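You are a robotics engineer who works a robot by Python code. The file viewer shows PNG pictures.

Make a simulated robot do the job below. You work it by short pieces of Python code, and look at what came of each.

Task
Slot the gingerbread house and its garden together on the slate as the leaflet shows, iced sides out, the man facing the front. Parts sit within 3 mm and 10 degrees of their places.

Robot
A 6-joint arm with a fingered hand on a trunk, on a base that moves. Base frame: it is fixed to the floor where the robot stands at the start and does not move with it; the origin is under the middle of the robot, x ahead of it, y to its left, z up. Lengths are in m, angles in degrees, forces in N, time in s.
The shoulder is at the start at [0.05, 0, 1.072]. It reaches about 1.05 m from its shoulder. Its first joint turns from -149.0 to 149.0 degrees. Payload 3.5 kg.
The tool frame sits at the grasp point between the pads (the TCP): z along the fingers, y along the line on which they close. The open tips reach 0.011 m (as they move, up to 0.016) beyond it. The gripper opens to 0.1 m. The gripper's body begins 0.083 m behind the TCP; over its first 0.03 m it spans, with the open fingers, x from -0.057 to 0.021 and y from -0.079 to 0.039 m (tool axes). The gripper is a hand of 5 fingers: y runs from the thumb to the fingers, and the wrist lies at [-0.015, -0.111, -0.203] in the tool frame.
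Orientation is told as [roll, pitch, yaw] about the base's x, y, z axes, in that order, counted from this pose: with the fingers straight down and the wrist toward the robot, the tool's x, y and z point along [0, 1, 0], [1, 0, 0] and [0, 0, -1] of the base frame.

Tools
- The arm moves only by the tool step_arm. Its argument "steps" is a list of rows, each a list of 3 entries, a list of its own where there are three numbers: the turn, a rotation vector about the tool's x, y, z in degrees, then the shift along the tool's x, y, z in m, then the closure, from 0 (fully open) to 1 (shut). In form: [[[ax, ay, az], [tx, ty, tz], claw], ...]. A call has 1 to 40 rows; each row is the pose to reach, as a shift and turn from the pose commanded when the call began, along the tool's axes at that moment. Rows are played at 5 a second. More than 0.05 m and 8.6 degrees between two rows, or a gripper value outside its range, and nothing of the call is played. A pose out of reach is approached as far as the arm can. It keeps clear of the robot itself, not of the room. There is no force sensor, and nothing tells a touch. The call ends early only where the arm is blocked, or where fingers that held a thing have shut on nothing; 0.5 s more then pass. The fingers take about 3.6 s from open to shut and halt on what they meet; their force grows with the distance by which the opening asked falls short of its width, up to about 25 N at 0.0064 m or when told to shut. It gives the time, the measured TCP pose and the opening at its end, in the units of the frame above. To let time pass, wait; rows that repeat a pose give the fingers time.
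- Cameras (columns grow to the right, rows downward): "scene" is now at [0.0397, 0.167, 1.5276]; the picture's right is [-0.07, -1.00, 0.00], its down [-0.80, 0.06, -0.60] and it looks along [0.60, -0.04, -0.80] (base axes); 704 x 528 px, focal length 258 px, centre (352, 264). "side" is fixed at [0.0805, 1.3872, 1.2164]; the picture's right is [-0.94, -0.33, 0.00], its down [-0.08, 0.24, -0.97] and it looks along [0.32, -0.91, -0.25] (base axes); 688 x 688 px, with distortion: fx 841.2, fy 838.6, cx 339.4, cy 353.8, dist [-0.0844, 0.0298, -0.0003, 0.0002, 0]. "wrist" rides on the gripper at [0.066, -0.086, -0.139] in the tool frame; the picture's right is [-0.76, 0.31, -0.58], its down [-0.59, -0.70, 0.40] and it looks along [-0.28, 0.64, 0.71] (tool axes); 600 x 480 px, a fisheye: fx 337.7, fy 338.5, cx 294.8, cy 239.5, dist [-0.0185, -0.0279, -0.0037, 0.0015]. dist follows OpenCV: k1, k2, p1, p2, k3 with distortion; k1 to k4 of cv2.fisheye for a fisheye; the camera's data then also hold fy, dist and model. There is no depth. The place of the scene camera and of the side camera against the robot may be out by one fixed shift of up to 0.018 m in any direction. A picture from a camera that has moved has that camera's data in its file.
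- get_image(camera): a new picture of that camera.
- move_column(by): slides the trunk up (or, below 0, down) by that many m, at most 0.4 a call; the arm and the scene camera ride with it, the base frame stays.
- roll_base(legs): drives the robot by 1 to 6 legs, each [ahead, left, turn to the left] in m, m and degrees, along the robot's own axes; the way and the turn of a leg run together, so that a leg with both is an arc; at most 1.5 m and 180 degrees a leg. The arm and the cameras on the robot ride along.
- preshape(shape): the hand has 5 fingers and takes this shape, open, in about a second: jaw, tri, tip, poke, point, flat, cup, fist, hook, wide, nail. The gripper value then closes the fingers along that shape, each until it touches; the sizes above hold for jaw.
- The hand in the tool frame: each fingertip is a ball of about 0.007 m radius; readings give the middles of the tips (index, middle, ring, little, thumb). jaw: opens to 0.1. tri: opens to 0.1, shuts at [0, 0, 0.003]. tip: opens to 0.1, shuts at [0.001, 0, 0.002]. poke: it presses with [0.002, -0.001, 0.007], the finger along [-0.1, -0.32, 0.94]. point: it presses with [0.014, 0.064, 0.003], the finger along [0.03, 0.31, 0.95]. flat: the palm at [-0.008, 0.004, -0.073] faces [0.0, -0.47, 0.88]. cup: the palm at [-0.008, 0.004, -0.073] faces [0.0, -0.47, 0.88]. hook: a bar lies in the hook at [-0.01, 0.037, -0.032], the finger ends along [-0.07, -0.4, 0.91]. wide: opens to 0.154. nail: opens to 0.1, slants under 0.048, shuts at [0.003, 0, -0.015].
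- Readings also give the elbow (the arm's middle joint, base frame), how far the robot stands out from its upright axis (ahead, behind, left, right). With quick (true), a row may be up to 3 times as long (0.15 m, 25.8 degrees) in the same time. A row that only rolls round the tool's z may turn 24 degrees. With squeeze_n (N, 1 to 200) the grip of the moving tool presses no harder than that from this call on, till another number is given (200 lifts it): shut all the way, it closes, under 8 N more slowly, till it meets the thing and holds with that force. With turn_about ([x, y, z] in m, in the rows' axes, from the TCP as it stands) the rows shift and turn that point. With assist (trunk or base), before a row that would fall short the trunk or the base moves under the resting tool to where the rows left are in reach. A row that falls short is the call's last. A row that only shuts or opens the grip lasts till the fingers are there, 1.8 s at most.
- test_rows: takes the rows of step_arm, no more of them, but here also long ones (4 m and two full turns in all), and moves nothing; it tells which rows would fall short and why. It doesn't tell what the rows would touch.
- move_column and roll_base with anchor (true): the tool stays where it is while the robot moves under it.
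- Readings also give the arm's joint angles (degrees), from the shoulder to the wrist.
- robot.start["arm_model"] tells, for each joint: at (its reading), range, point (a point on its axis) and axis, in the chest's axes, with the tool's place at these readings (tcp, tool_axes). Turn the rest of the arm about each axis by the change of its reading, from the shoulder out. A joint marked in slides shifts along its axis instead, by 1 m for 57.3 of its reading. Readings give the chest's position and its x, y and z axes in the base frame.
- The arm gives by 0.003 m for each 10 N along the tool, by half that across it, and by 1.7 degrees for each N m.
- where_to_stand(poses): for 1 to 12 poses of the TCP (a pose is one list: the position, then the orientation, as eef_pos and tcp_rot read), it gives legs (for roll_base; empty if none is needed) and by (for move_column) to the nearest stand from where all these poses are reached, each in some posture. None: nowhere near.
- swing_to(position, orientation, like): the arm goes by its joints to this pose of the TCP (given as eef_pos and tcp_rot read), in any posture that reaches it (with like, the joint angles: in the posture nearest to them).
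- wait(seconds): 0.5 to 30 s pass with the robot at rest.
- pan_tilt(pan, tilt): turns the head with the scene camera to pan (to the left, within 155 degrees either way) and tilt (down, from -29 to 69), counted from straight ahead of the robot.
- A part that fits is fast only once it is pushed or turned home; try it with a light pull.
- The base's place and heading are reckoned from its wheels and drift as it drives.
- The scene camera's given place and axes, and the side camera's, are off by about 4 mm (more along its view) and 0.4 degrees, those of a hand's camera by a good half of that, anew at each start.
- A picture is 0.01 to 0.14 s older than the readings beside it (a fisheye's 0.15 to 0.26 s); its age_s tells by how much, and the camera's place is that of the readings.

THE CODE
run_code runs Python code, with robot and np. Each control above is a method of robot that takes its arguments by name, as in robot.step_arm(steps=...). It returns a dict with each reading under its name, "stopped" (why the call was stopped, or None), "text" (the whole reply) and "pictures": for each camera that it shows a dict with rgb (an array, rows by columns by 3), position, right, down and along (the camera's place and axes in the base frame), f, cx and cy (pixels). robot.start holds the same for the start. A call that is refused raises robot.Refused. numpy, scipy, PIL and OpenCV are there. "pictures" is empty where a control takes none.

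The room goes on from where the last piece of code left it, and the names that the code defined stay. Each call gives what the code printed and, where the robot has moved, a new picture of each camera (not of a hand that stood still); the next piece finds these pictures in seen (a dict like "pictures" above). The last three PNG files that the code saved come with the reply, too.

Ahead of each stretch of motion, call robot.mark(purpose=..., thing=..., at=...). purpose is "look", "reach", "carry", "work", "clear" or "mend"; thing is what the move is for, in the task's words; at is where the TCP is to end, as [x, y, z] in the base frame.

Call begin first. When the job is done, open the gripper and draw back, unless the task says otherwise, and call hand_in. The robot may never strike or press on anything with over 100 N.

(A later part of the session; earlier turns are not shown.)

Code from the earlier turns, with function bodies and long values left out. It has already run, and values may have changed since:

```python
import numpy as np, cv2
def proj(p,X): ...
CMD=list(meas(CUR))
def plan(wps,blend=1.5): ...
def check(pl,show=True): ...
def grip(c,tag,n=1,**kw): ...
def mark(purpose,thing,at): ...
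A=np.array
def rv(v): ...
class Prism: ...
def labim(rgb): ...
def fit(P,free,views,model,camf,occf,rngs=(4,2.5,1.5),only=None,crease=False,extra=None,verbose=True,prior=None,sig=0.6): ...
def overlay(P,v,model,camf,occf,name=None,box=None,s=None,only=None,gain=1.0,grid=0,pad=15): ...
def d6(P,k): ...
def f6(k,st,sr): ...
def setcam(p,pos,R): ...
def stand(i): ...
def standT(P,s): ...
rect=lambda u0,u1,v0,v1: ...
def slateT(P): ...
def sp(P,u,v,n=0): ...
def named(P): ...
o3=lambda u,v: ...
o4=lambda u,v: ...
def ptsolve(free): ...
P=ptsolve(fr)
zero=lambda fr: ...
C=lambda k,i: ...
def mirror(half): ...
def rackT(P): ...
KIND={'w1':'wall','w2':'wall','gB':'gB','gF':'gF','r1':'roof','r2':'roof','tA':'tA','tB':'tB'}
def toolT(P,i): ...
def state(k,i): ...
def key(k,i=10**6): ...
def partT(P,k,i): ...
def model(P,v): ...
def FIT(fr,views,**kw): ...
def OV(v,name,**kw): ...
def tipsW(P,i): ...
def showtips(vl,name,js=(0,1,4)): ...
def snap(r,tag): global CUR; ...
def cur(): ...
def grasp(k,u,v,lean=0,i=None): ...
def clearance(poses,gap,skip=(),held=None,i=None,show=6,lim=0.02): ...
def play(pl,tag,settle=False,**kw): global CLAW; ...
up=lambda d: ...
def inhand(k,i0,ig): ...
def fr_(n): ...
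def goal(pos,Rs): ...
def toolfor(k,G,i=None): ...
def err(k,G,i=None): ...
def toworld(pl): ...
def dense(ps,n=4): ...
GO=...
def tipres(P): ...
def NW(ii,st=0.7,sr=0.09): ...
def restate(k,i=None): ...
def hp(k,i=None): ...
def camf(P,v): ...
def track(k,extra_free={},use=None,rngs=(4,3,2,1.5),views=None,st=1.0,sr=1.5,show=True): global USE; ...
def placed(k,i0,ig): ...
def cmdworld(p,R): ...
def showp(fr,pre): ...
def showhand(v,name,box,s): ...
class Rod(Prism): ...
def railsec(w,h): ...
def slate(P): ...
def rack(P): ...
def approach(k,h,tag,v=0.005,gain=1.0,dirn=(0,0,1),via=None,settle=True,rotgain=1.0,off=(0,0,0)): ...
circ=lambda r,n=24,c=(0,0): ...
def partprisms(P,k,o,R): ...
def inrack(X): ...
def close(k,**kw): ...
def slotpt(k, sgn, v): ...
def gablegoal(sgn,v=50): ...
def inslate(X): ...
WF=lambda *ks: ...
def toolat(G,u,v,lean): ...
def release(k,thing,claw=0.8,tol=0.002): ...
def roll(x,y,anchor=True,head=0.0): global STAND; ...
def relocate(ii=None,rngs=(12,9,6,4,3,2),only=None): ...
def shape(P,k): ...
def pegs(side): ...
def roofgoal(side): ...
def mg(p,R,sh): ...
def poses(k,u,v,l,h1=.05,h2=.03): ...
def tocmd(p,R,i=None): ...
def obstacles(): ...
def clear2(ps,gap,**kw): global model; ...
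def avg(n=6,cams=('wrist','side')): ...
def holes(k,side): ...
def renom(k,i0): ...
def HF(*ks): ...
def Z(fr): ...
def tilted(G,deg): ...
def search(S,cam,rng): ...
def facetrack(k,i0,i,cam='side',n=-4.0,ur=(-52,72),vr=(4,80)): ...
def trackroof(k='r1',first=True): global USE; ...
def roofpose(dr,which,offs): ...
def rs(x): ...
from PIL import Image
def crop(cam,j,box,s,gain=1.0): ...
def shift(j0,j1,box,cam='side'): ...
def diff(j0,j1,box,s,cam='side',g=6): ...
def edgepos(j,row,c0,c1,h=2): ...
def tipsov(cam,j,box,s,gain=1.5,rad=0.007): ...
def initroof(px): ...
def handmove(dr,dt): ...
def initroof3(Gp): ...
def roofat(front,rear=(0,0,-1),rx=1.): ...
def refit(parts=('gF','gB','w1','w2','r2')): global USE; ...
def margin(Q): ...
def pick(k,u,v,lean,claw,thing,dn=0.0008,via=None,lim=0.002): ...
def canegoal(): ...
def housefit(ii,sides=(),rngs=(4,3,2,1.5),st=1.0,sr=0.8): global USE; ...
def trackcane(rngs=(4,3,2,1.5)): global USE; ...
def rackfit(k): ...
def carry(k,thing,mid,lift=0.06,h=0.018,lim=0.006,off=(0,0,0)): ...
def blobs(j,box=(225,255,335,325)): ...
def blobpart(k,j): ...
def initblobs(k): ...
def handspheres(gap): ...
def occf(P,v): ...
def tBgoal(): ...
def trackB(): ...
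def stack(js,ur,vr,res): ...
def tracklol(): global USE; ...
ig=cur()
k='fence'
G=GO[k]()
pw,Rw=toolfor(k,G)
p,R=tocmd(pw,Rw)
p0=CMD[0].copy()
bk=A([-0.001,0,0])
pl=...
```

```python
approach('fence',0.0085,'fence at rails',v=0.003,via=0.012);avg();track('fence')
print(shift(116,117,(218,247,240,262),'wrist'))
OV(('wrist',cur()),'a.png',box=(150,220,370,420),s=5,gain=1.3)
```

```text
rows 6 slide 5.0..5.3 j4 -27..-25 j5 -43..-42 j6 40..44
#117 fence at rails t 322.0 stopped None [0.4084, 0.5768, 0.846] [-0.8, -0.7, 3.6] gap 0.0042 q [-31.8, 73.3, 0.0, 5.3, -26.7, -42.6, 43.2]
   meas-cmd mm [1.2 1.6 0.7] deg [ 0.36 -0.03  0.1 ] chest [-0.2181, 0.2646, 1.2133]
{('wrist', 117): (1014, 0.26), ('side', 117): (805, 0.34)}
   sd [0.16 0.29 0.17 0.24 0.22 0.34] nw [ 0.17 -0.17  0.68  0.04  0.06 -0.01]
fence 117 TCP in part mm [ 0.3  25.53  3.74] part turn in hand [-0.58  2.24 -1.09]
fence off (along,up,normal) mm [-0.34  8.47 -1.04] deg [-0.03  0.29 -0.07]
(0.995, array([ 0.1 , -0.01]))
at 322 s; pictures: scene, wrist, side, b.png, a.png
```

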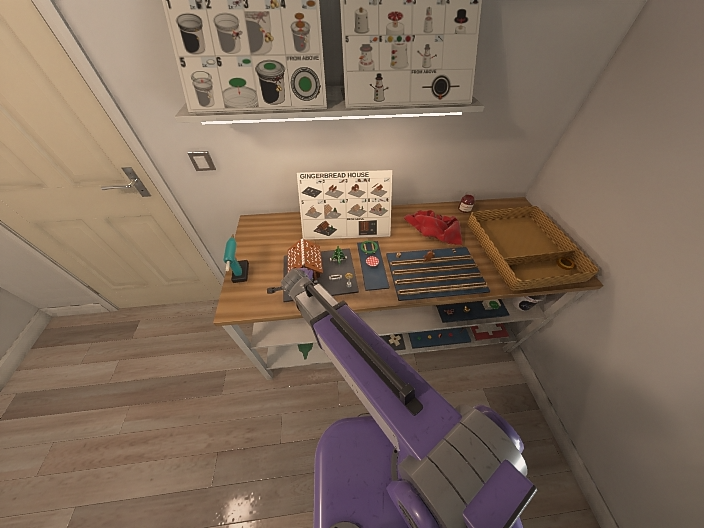

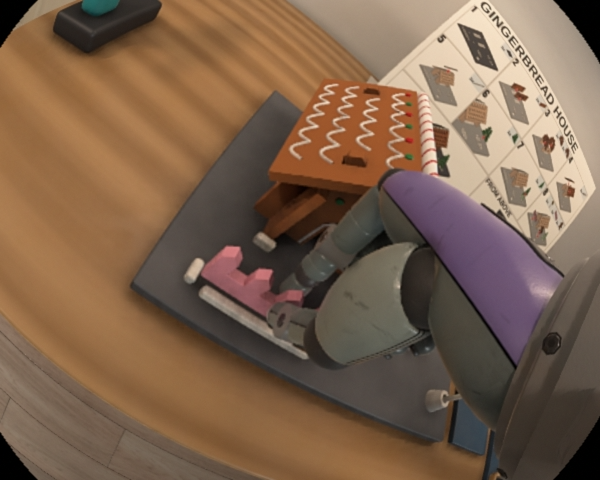

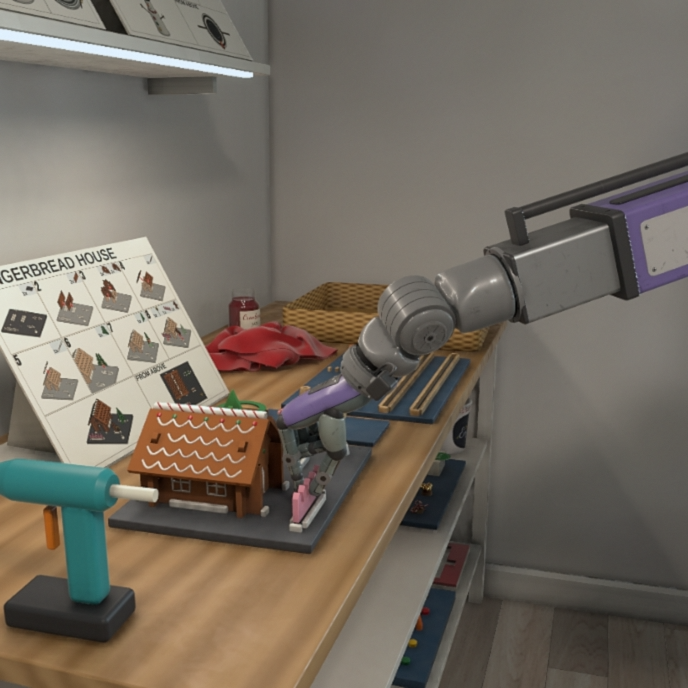

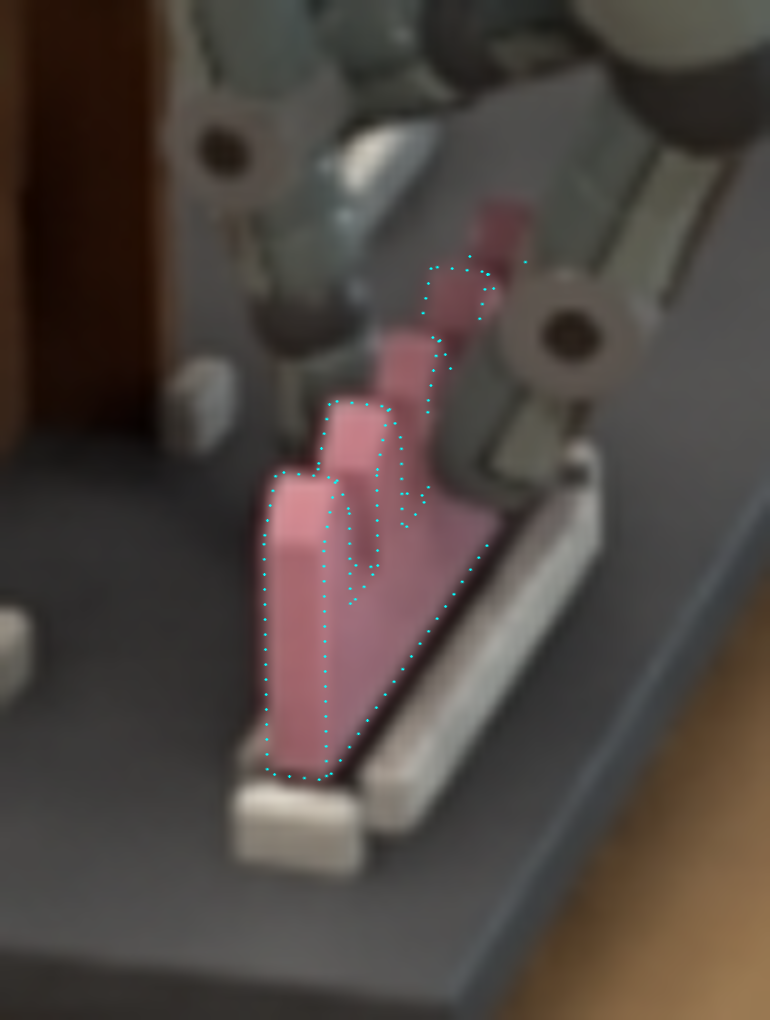

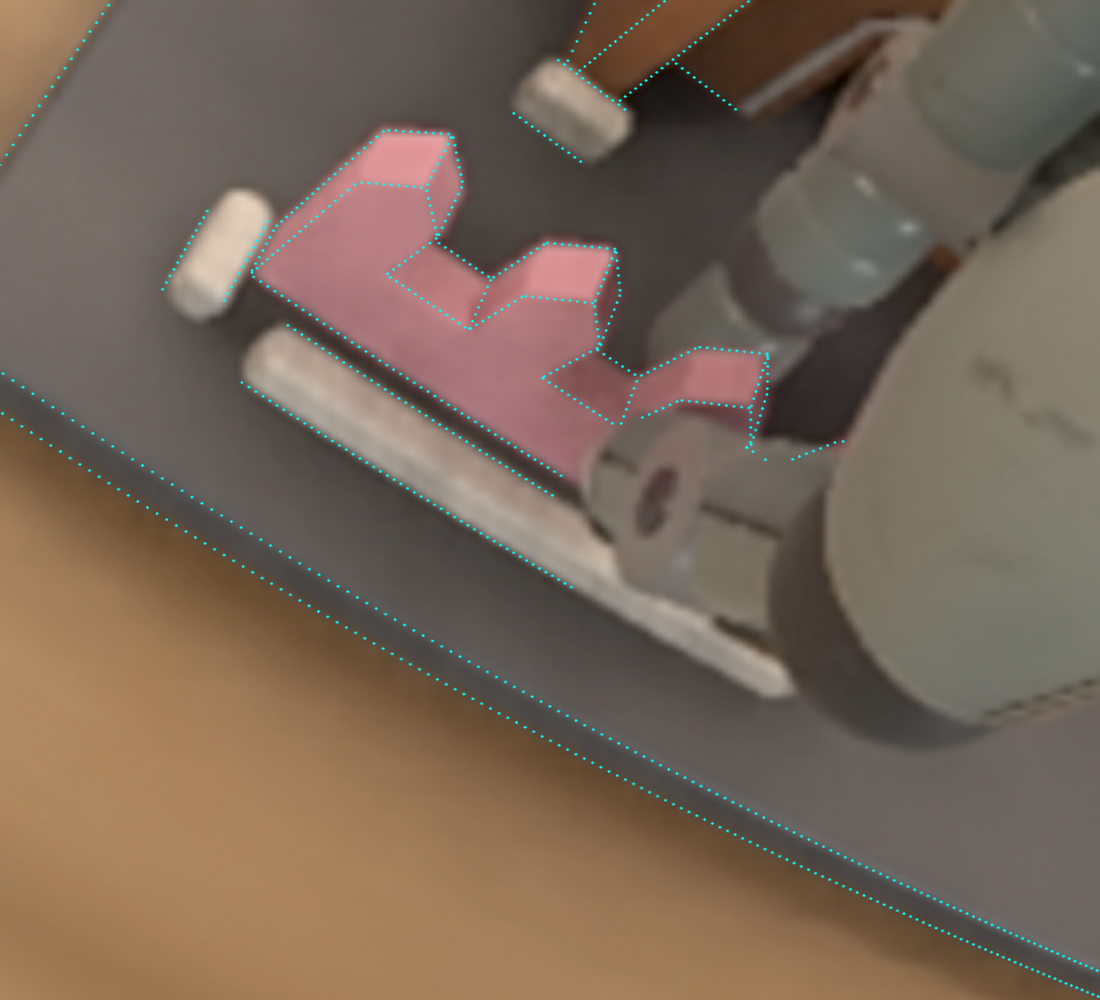

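```python
approach('fence',0.006,'fence in lead-in',v=0.002,via=0.008,rotgain=0);avg();track('fence')
print(shift(117,118,(218,247,240,262),'wrist'))
OV(('wrist',cur()),'a.png',box=(150,220,370,420),s=5,gain=1.3)
```

```text
rows 3 slide 5.3..5.3 j4 -27..-27 j5 -43..-43 j6 44..44
#118 fence in lead-in t 323.6 stopped None [0.4052, 0.5759, 0.8425] [-0.8, -0.7, 3.6] gap 0.0042 q [-31.9, 73.0, 0.0, 5.2, -26.9, -42.4, 43.6]
   meas-cmd mm [-1.   1.1 -0.4] deg [ 0.36 -0.03  0.1 ] chest [-0.2181, 0.2645, 1.2133]
{('wrist', 118): (991, 0.29), ('side', 118): (797, 0.34)}
   sd [0.17 0.28 0.24 0.42 0.24 0.35] nw [ 0.02  0.54  1.   -0.07  0.08  0.05]
fence 118 TCP in part mm [ 0.18 25.2   3.43] part turn in hand [-0.28  2.44 -2.08]
fence off (along,up,normal) mm [-0.44  6.14  1.07] deg [ 0.35  0.46 -1.05]
(0.988, array([0.76, 0.39]))
at 324 s; pictures: scene, wrist, side, b.png, a.png
```

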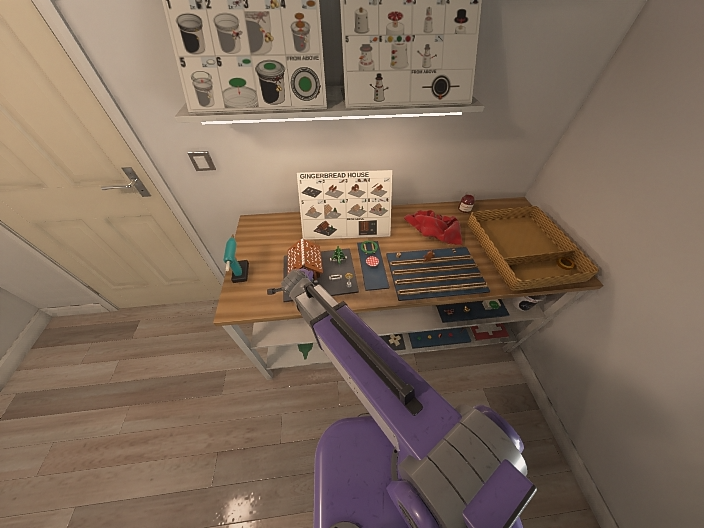

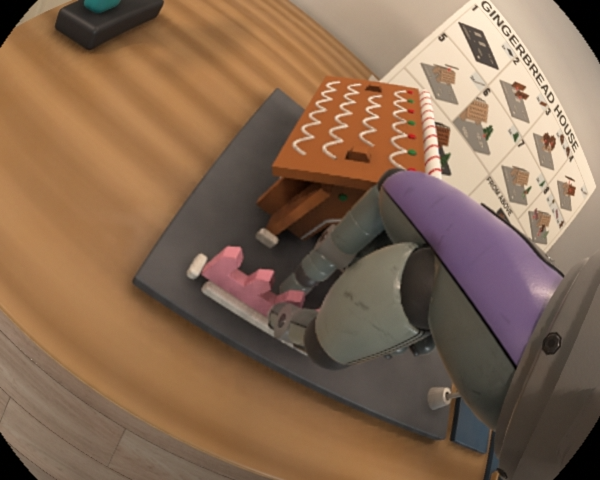

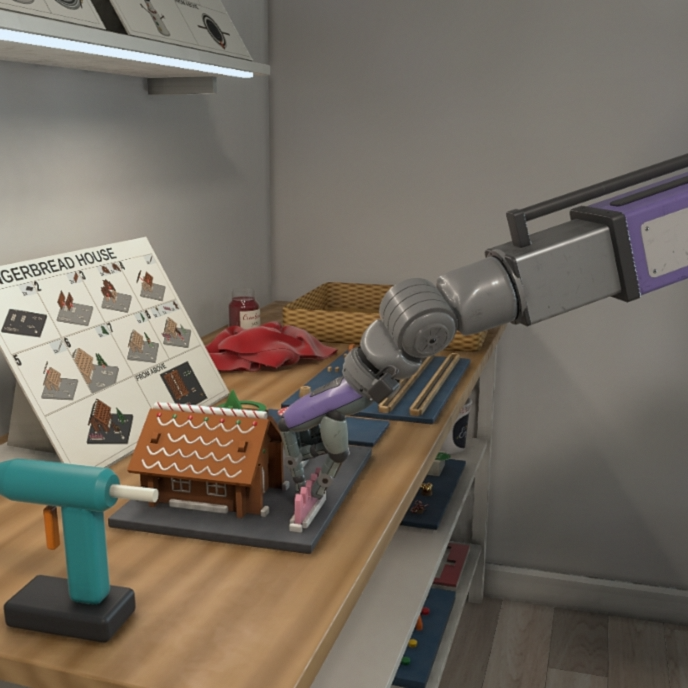

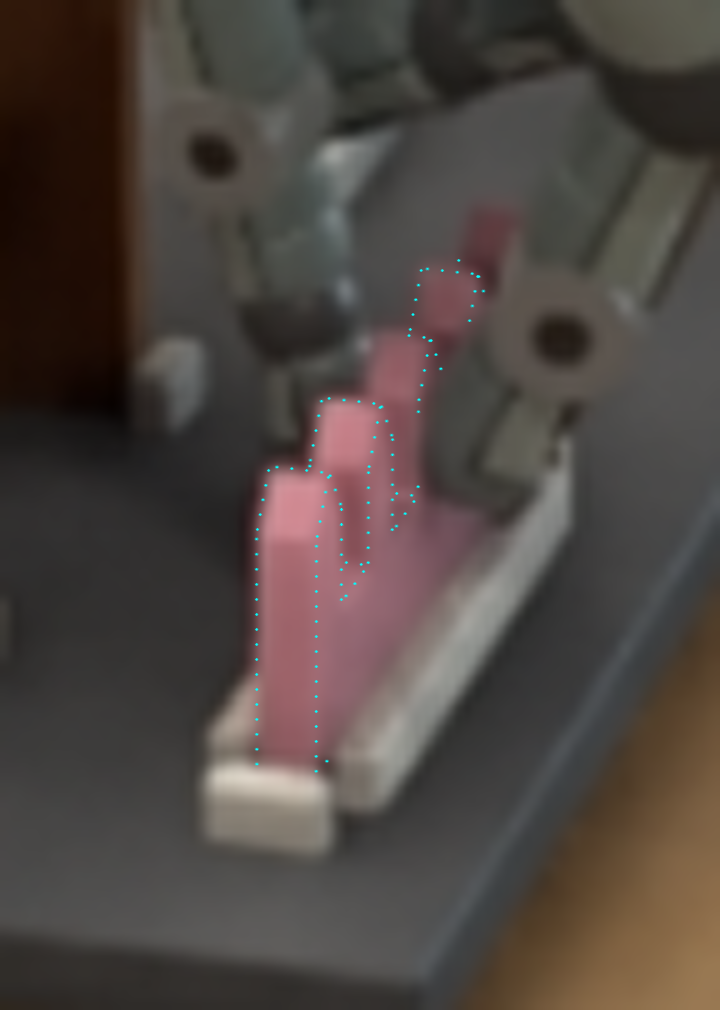

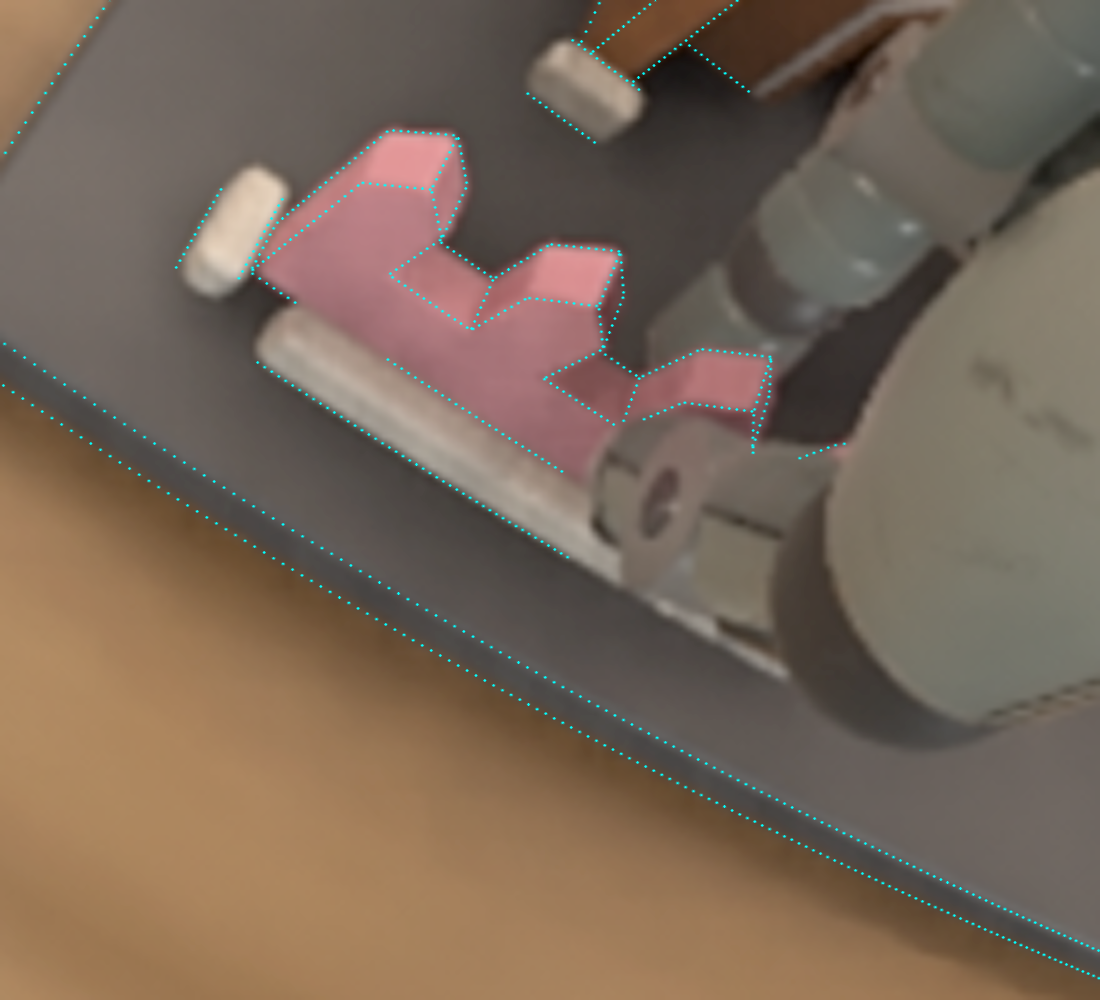

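```python
approach('fence',0.003,'fence in slot',v=0.0015,via=0.006,gain=0.85,rotgain=0);avg();track('fence')
print(shift(118,119,(218,247,240,262),'wrist'))
OV(('wrist',cur()),'a.png',box=(150,220,370,420),s=5,gain=1.3)
```

```text
rows 4 slide 5.3..5.4 j4 -27..-27 j5 -43..-42 j6 44..44
#119 fence in slot t 325.2 stopped None [0.4075, 0.5755, 0.8396] [-0.8, -0.6, 3.6] gap 0.0042 q [-31.7, 72.7, 0.0, 5.3, -26.9, -42.1, 43.5]
   meas-cmd mm [ 0.3  1.  -0.1] deg [0.35 0.07 0.1 ] chest [-0.2181, 0.2646, 1.2133]
{('wrist', 119): (1007, 0.29), ('side', 119): (788, 0.33)}
   sd [0.17 0.31 0.24 0.45 0.23 0.37] nw [-0.92  1.39  1.01 -0.04  0.05  0.07]
fence 119 TCP in part mm [ 0.07 25.76  3.68] part turn in hand [-1.4   3.17 -1.49]
fence off (along,up,normal) mm [ 0.45  2.8  -0.09] deg [-0.86  1.19 -0.48]
(0.993, array([-1.38,  1.35]))
at 325 s; pictures: scene, wrist, side, b.png, a.png
```

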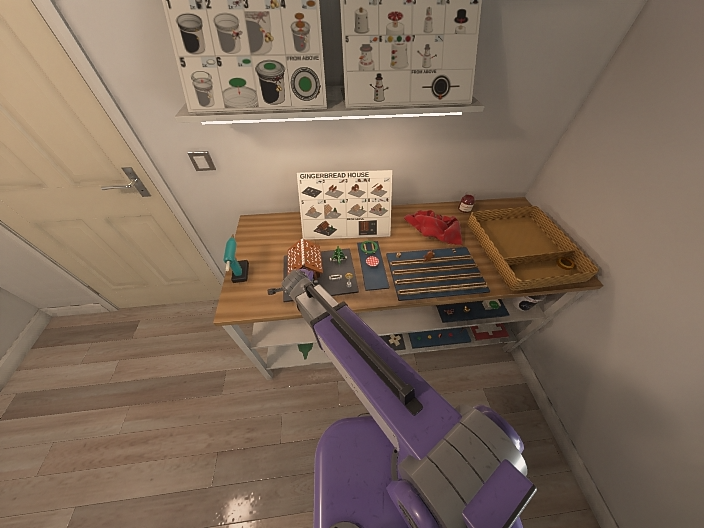

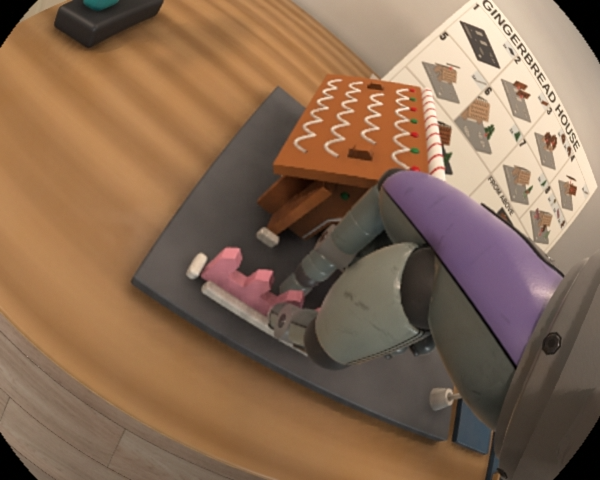

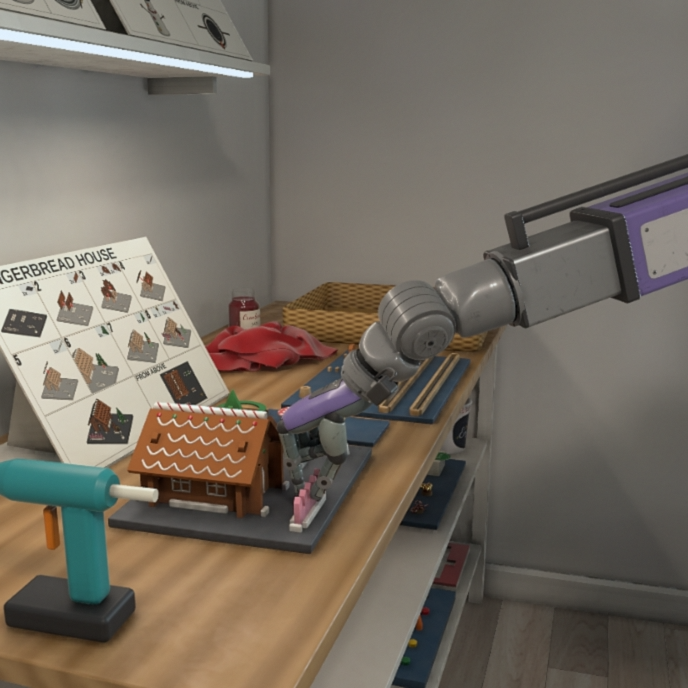

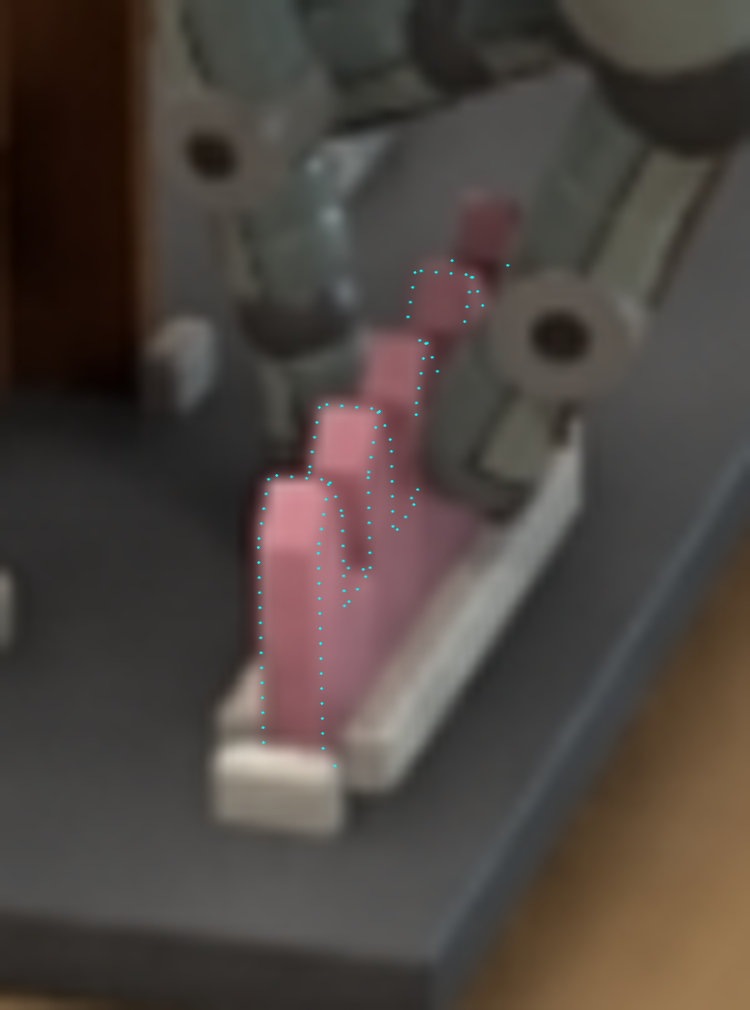

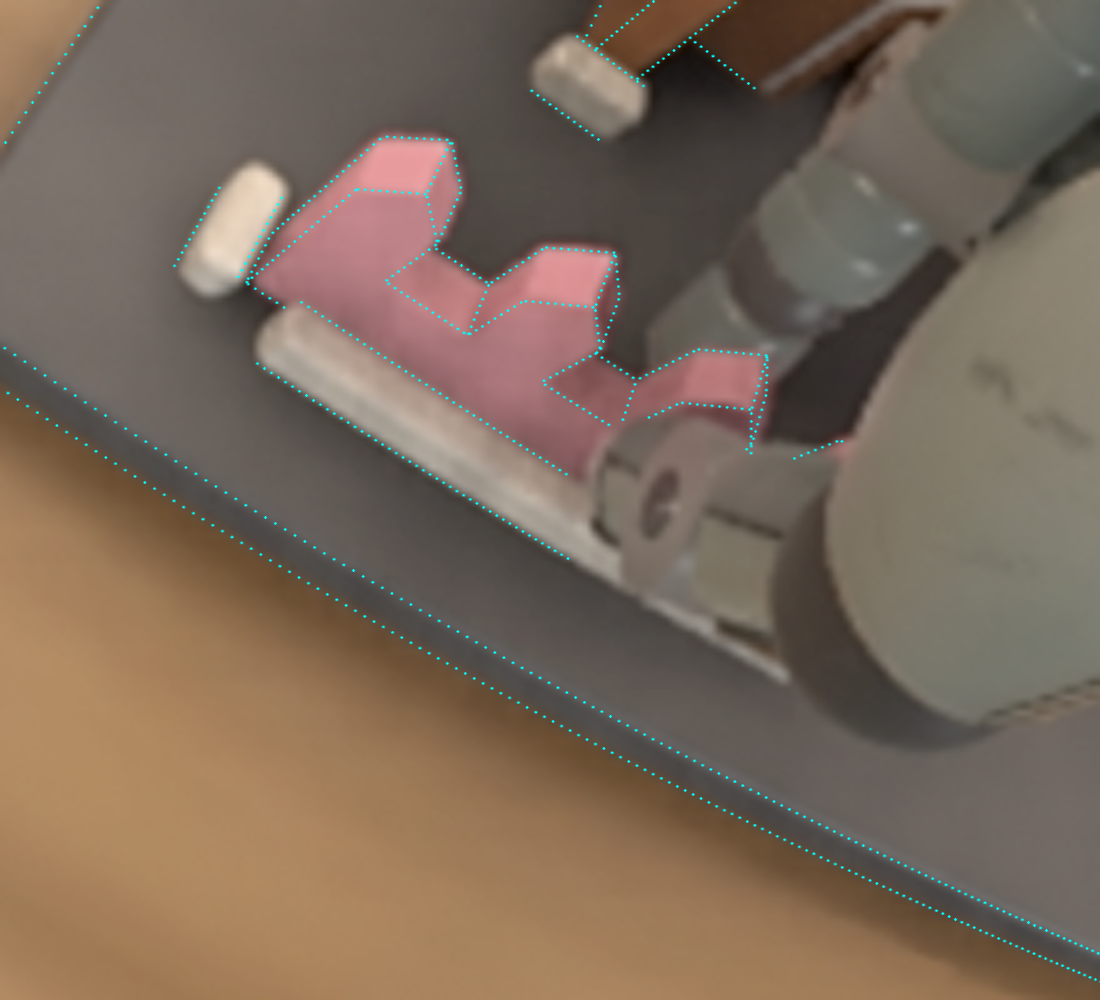

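```python
def fenceov(js,s=14,box=(284,455,330,535)):
    ims=[]
    for j in js:
        im=crop('side',j,box,s,1.25).copy();c=camf(P,('side',j));o,R=partT(P,'fence',j)
        L=45;us=np.linspace(-L+P['f.w']/2,L-P['f.w']/2,5)
        X=[o+R@A([u,P['f.c'],w])/1000 for u in us for w in np.linspace(-3.2,3.2,5)]
        for u in proj(c,A(X)): cv2.circle(im,(int((u[0]-box[0]+.5)*s),int((u[1]-box[1]+.5)*s)),2,(0,255,255),-1)
        ims.append(im)
    Image.fromarray(np.hstack(ims)).save('c.png')
fenceov([117,118,119],s=12)
print({k:round(v,2) for k,v in P.items() if k.startswith(('f.','t','T'))and '@' not in k})
```

```text
{'T.u': 90.47, 'T.v': 60.33, 'T.o': 16.61, 'T.l': 16.85, 'T.s': 67.08, 'th': 6.78, 't.slot': 8.58, 't.u0': 30.24, 't.v0': 9.33, 't.u1': 16.44, 't.v1': 28.58, 't.u2': 23.58, 't.u3': 11.58, 't.v2': 50.42, 't.u4': 17.67, 'tB.d': 35.15, 'tB.H': 85.7, 'tA.H': 66.56, 'tA.u': 9.4, 'tA.d': 33.63, 'f.a': 16.57, 'f.b': 27.96, 'f.c': 33.94, 'f.w': 9.59}
at 325 s; pictures: c.png
```

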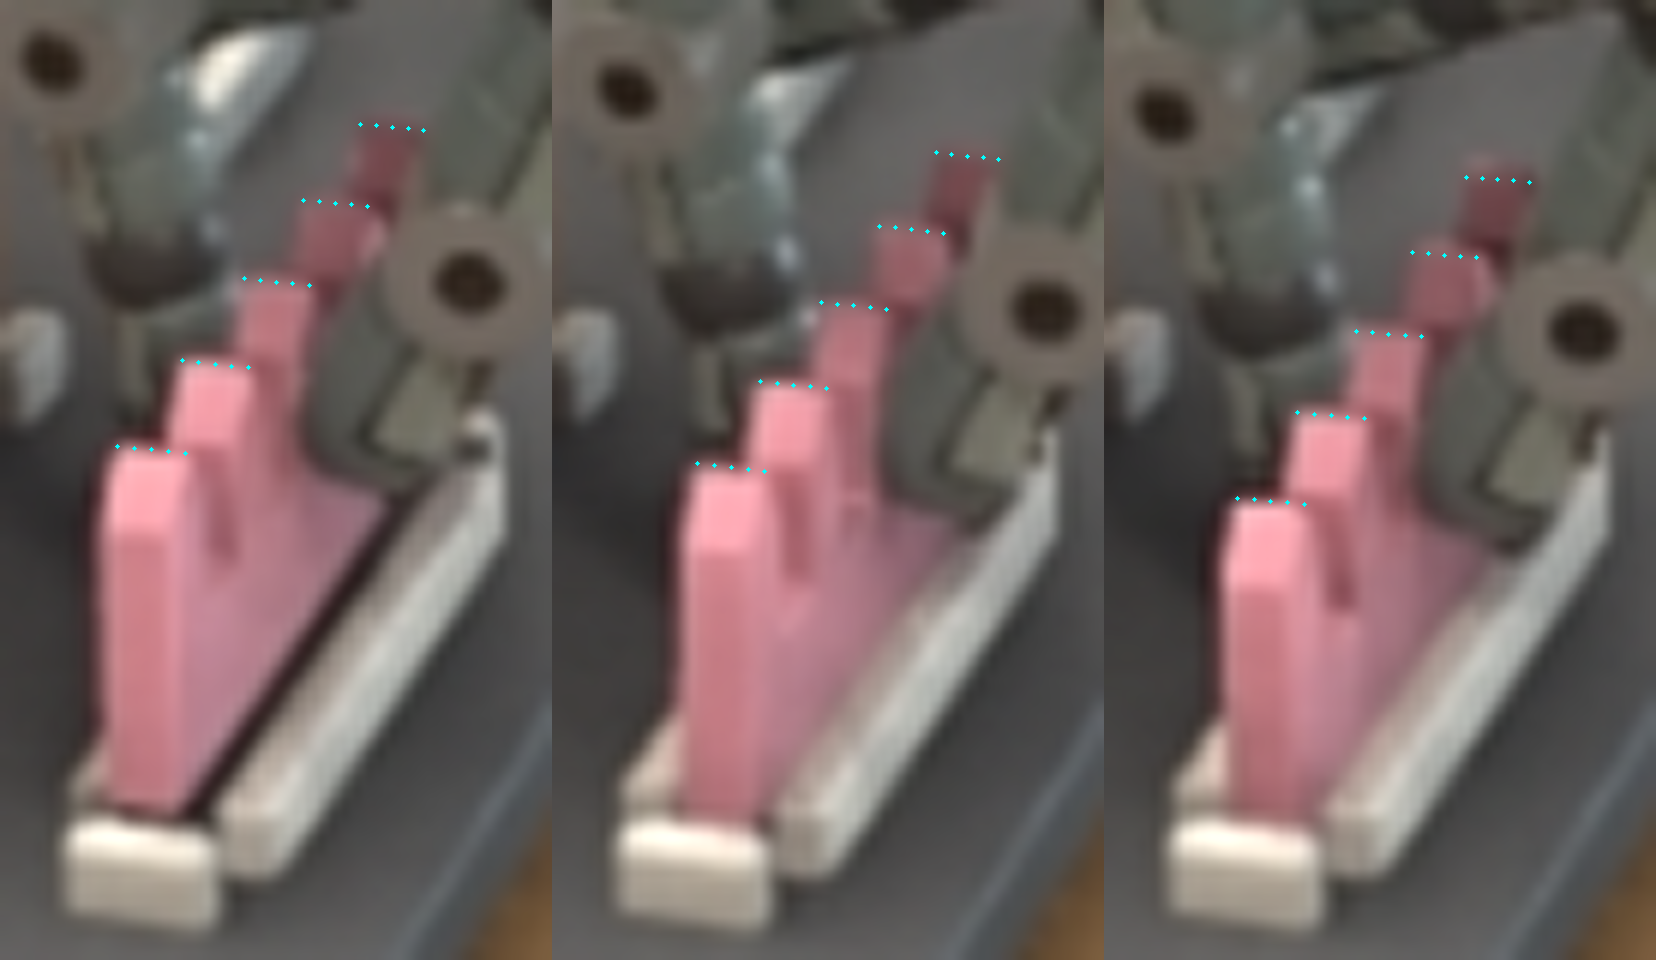

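```python
_occf1=occf
def occf(P,v):
    f=_occf1(P,v)
    if v[0]!='side' or state('fence',v[1])[1]=='rack': return f
    o,R=partT(P,'fence',v[1])
    def g(X,uv):
        L=(X-o)@R*1000;on=(np.abs(L[:,2])<4)&(np.abs(L[:,0])<46)&(L[:,1]>27)&(L[:,1]<35)&((L[:,2]<2.5)|(L[:,0]<25))
        return np.where(on,False,f(X,uv))
    return g
def ends(k='fence',L=45):
    G=GO[k]();o,R=partT(P,k,cur())
    print('ends (along,up,normal)',[np.round(G[1].T@(o+R@A([u,0,0])/1000-G[0])*1000-[u,0,0],2) for u in(-L,L)])
track('fence',sr=2);ends();fenceov([117,118,119],s=12)
```

```text
{('wrist', 119): (1007, 0.3), ('side', 119): (793, 0.33)}
   sd [0.16 0.27 0.24 0.46 0.22 0.33] nw [-0.92  1.42  1.03 -0.05  0.05  0.06]
fence 119 TCP in part mm [ 0.06 25.52  3.62] part turn in hand [-1.36  3.05 -1.03]
fence off (along,up,normal) mm [ 0.67  3.06 -0.04] deg [-0.83  1.06 -0.02]
ends (along,up,normal) [array([0.68, 3.08, 0.79]), array([ 0.67,  3.04, -0.88])]
at 325 s; pictures: a.png, b.png, c.png
```

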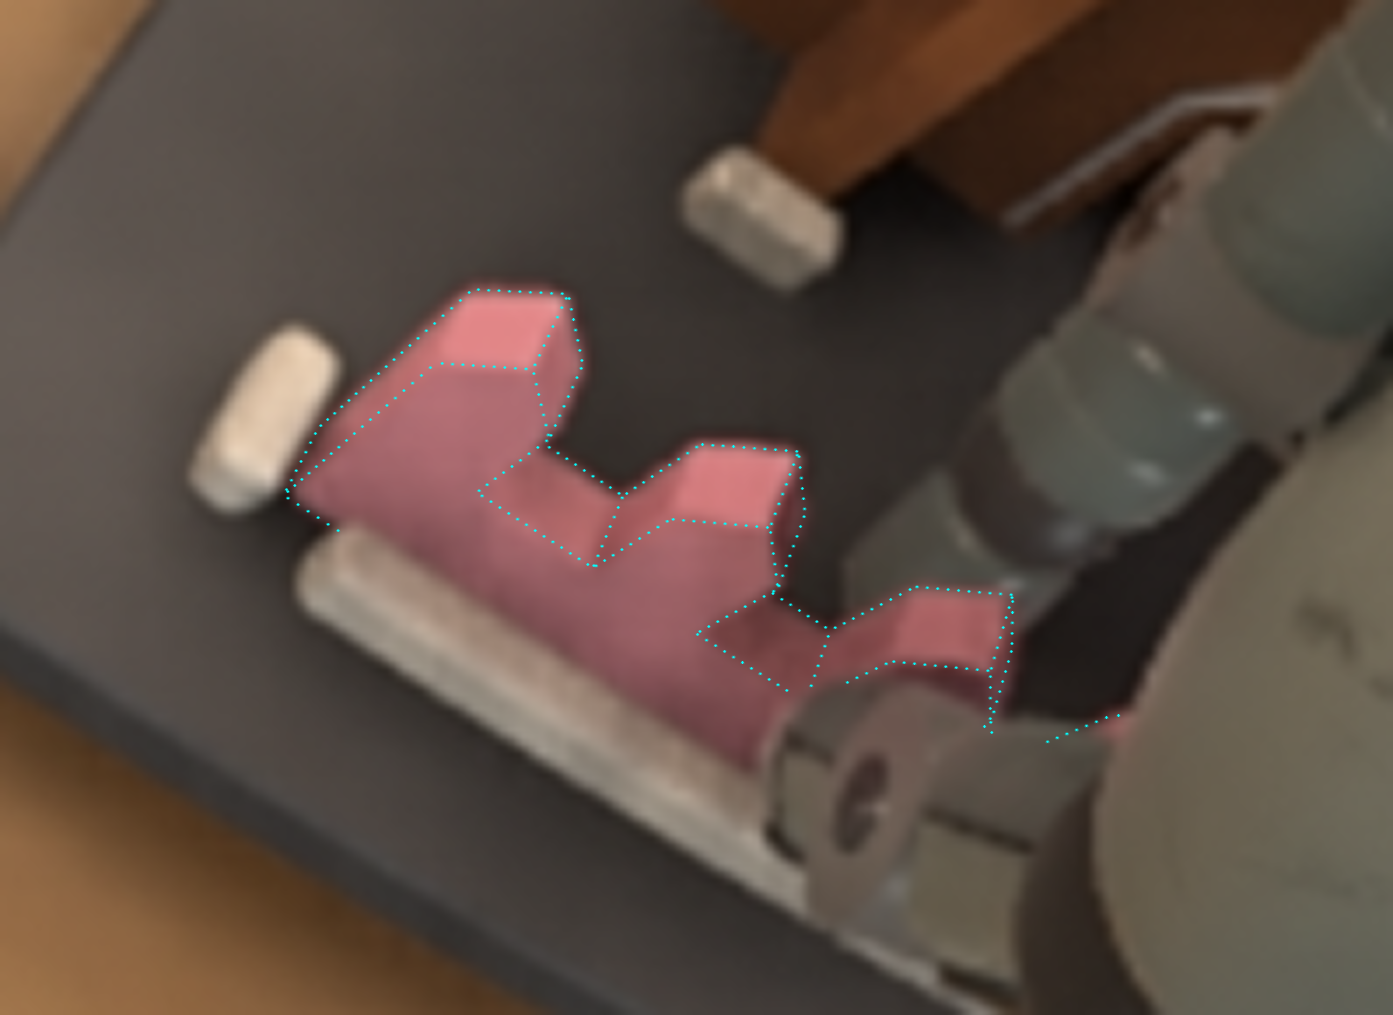

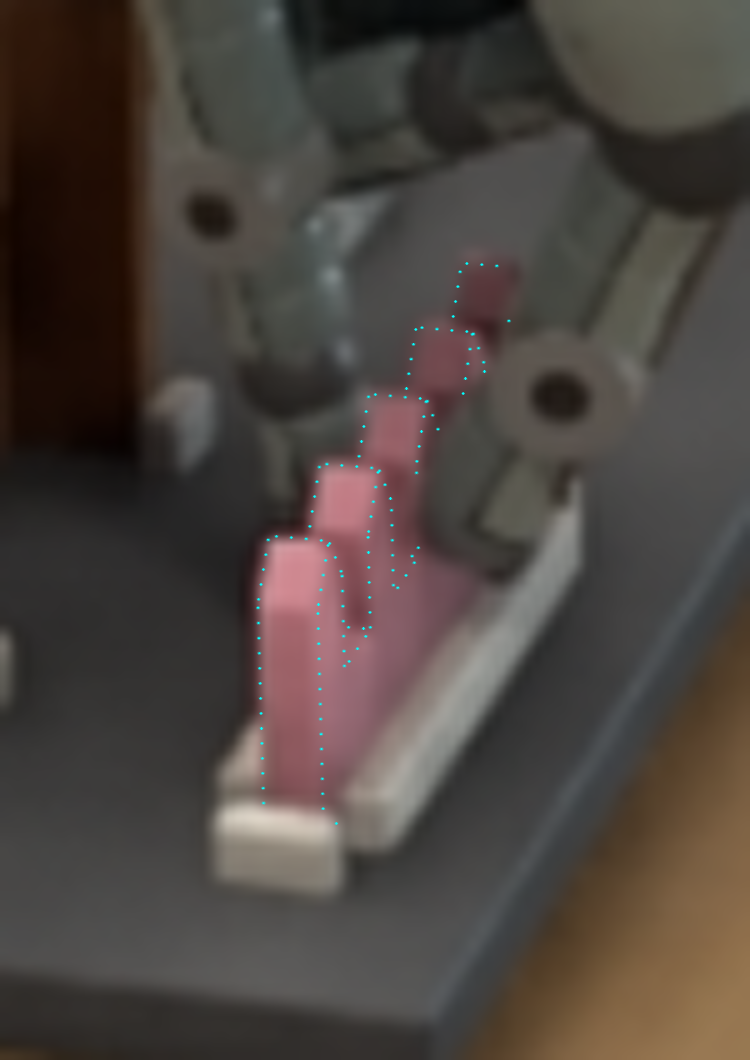

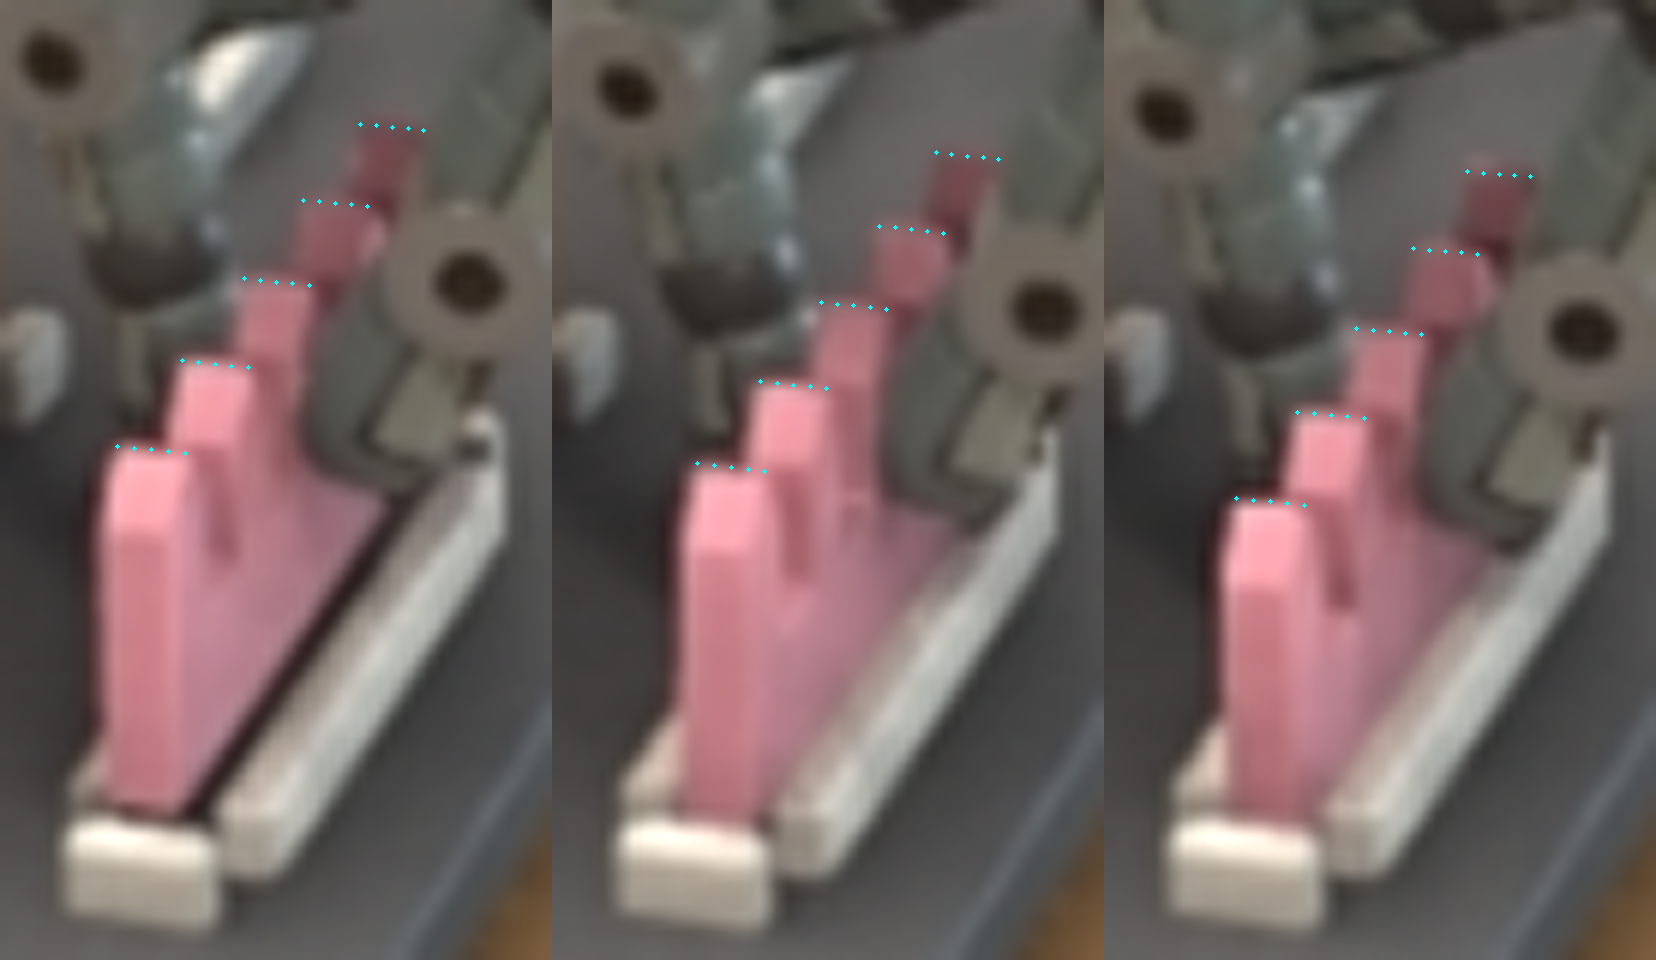

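```python
approach('fence',0.0005,'fence down',v=0.0015,via=0.003,gain=0.7,rotgain=0.0,off=(0,0,0.3));avg();track('fence',sr=2);ends();fenceov([118,119,120],s=12)
print(shift(119,120,(218,247,240,262),'wrist'))
```

```text
rows 3 slide 5.4..5.4 j4 -28..-27 j5 -42..-42 j6 44..44
#120 fence down t 326.6 stopped None [0.407, 0.5767, 0.8375] [-0.8, -0.7, 3.6] gap 0.0042 q [-31.8, 72.5, 0.0, 5.4, -27.1, -42.0, 43.8]
   meas-cmd mm [0.1 1.8 0.3] deg [ 0.36 -0.03  0.1 ] chest [-0.2181, 0.2646, 1.2133]
{('wrist', 120): (997, 0.31), ('side', 120): (795, 0.34)}
   sd [0.15 0.25 0.23 0.42 0.22 0.29] nw [ 0.1   0.32 -0.31 -0.05  0.14  0.04]
fence 120 TCP in part mm [ 0.16 25.14  3.5 ] part turn in hand [-0.47  2.95 -0.59]
fence off (along,up,normal) mm [ 0.11  1.1  -0.35] deg [0.08 0.97 0.45]
ends (along,up,normal) [array([0.12, 0.75, 0.41]), array([ 0.1 ,  1.46, -1.12])]
(0.995, array([-0.32,  0.04]))
at 327 s; pictures: scene, wrist, side, a.png, b.png, c.png
```

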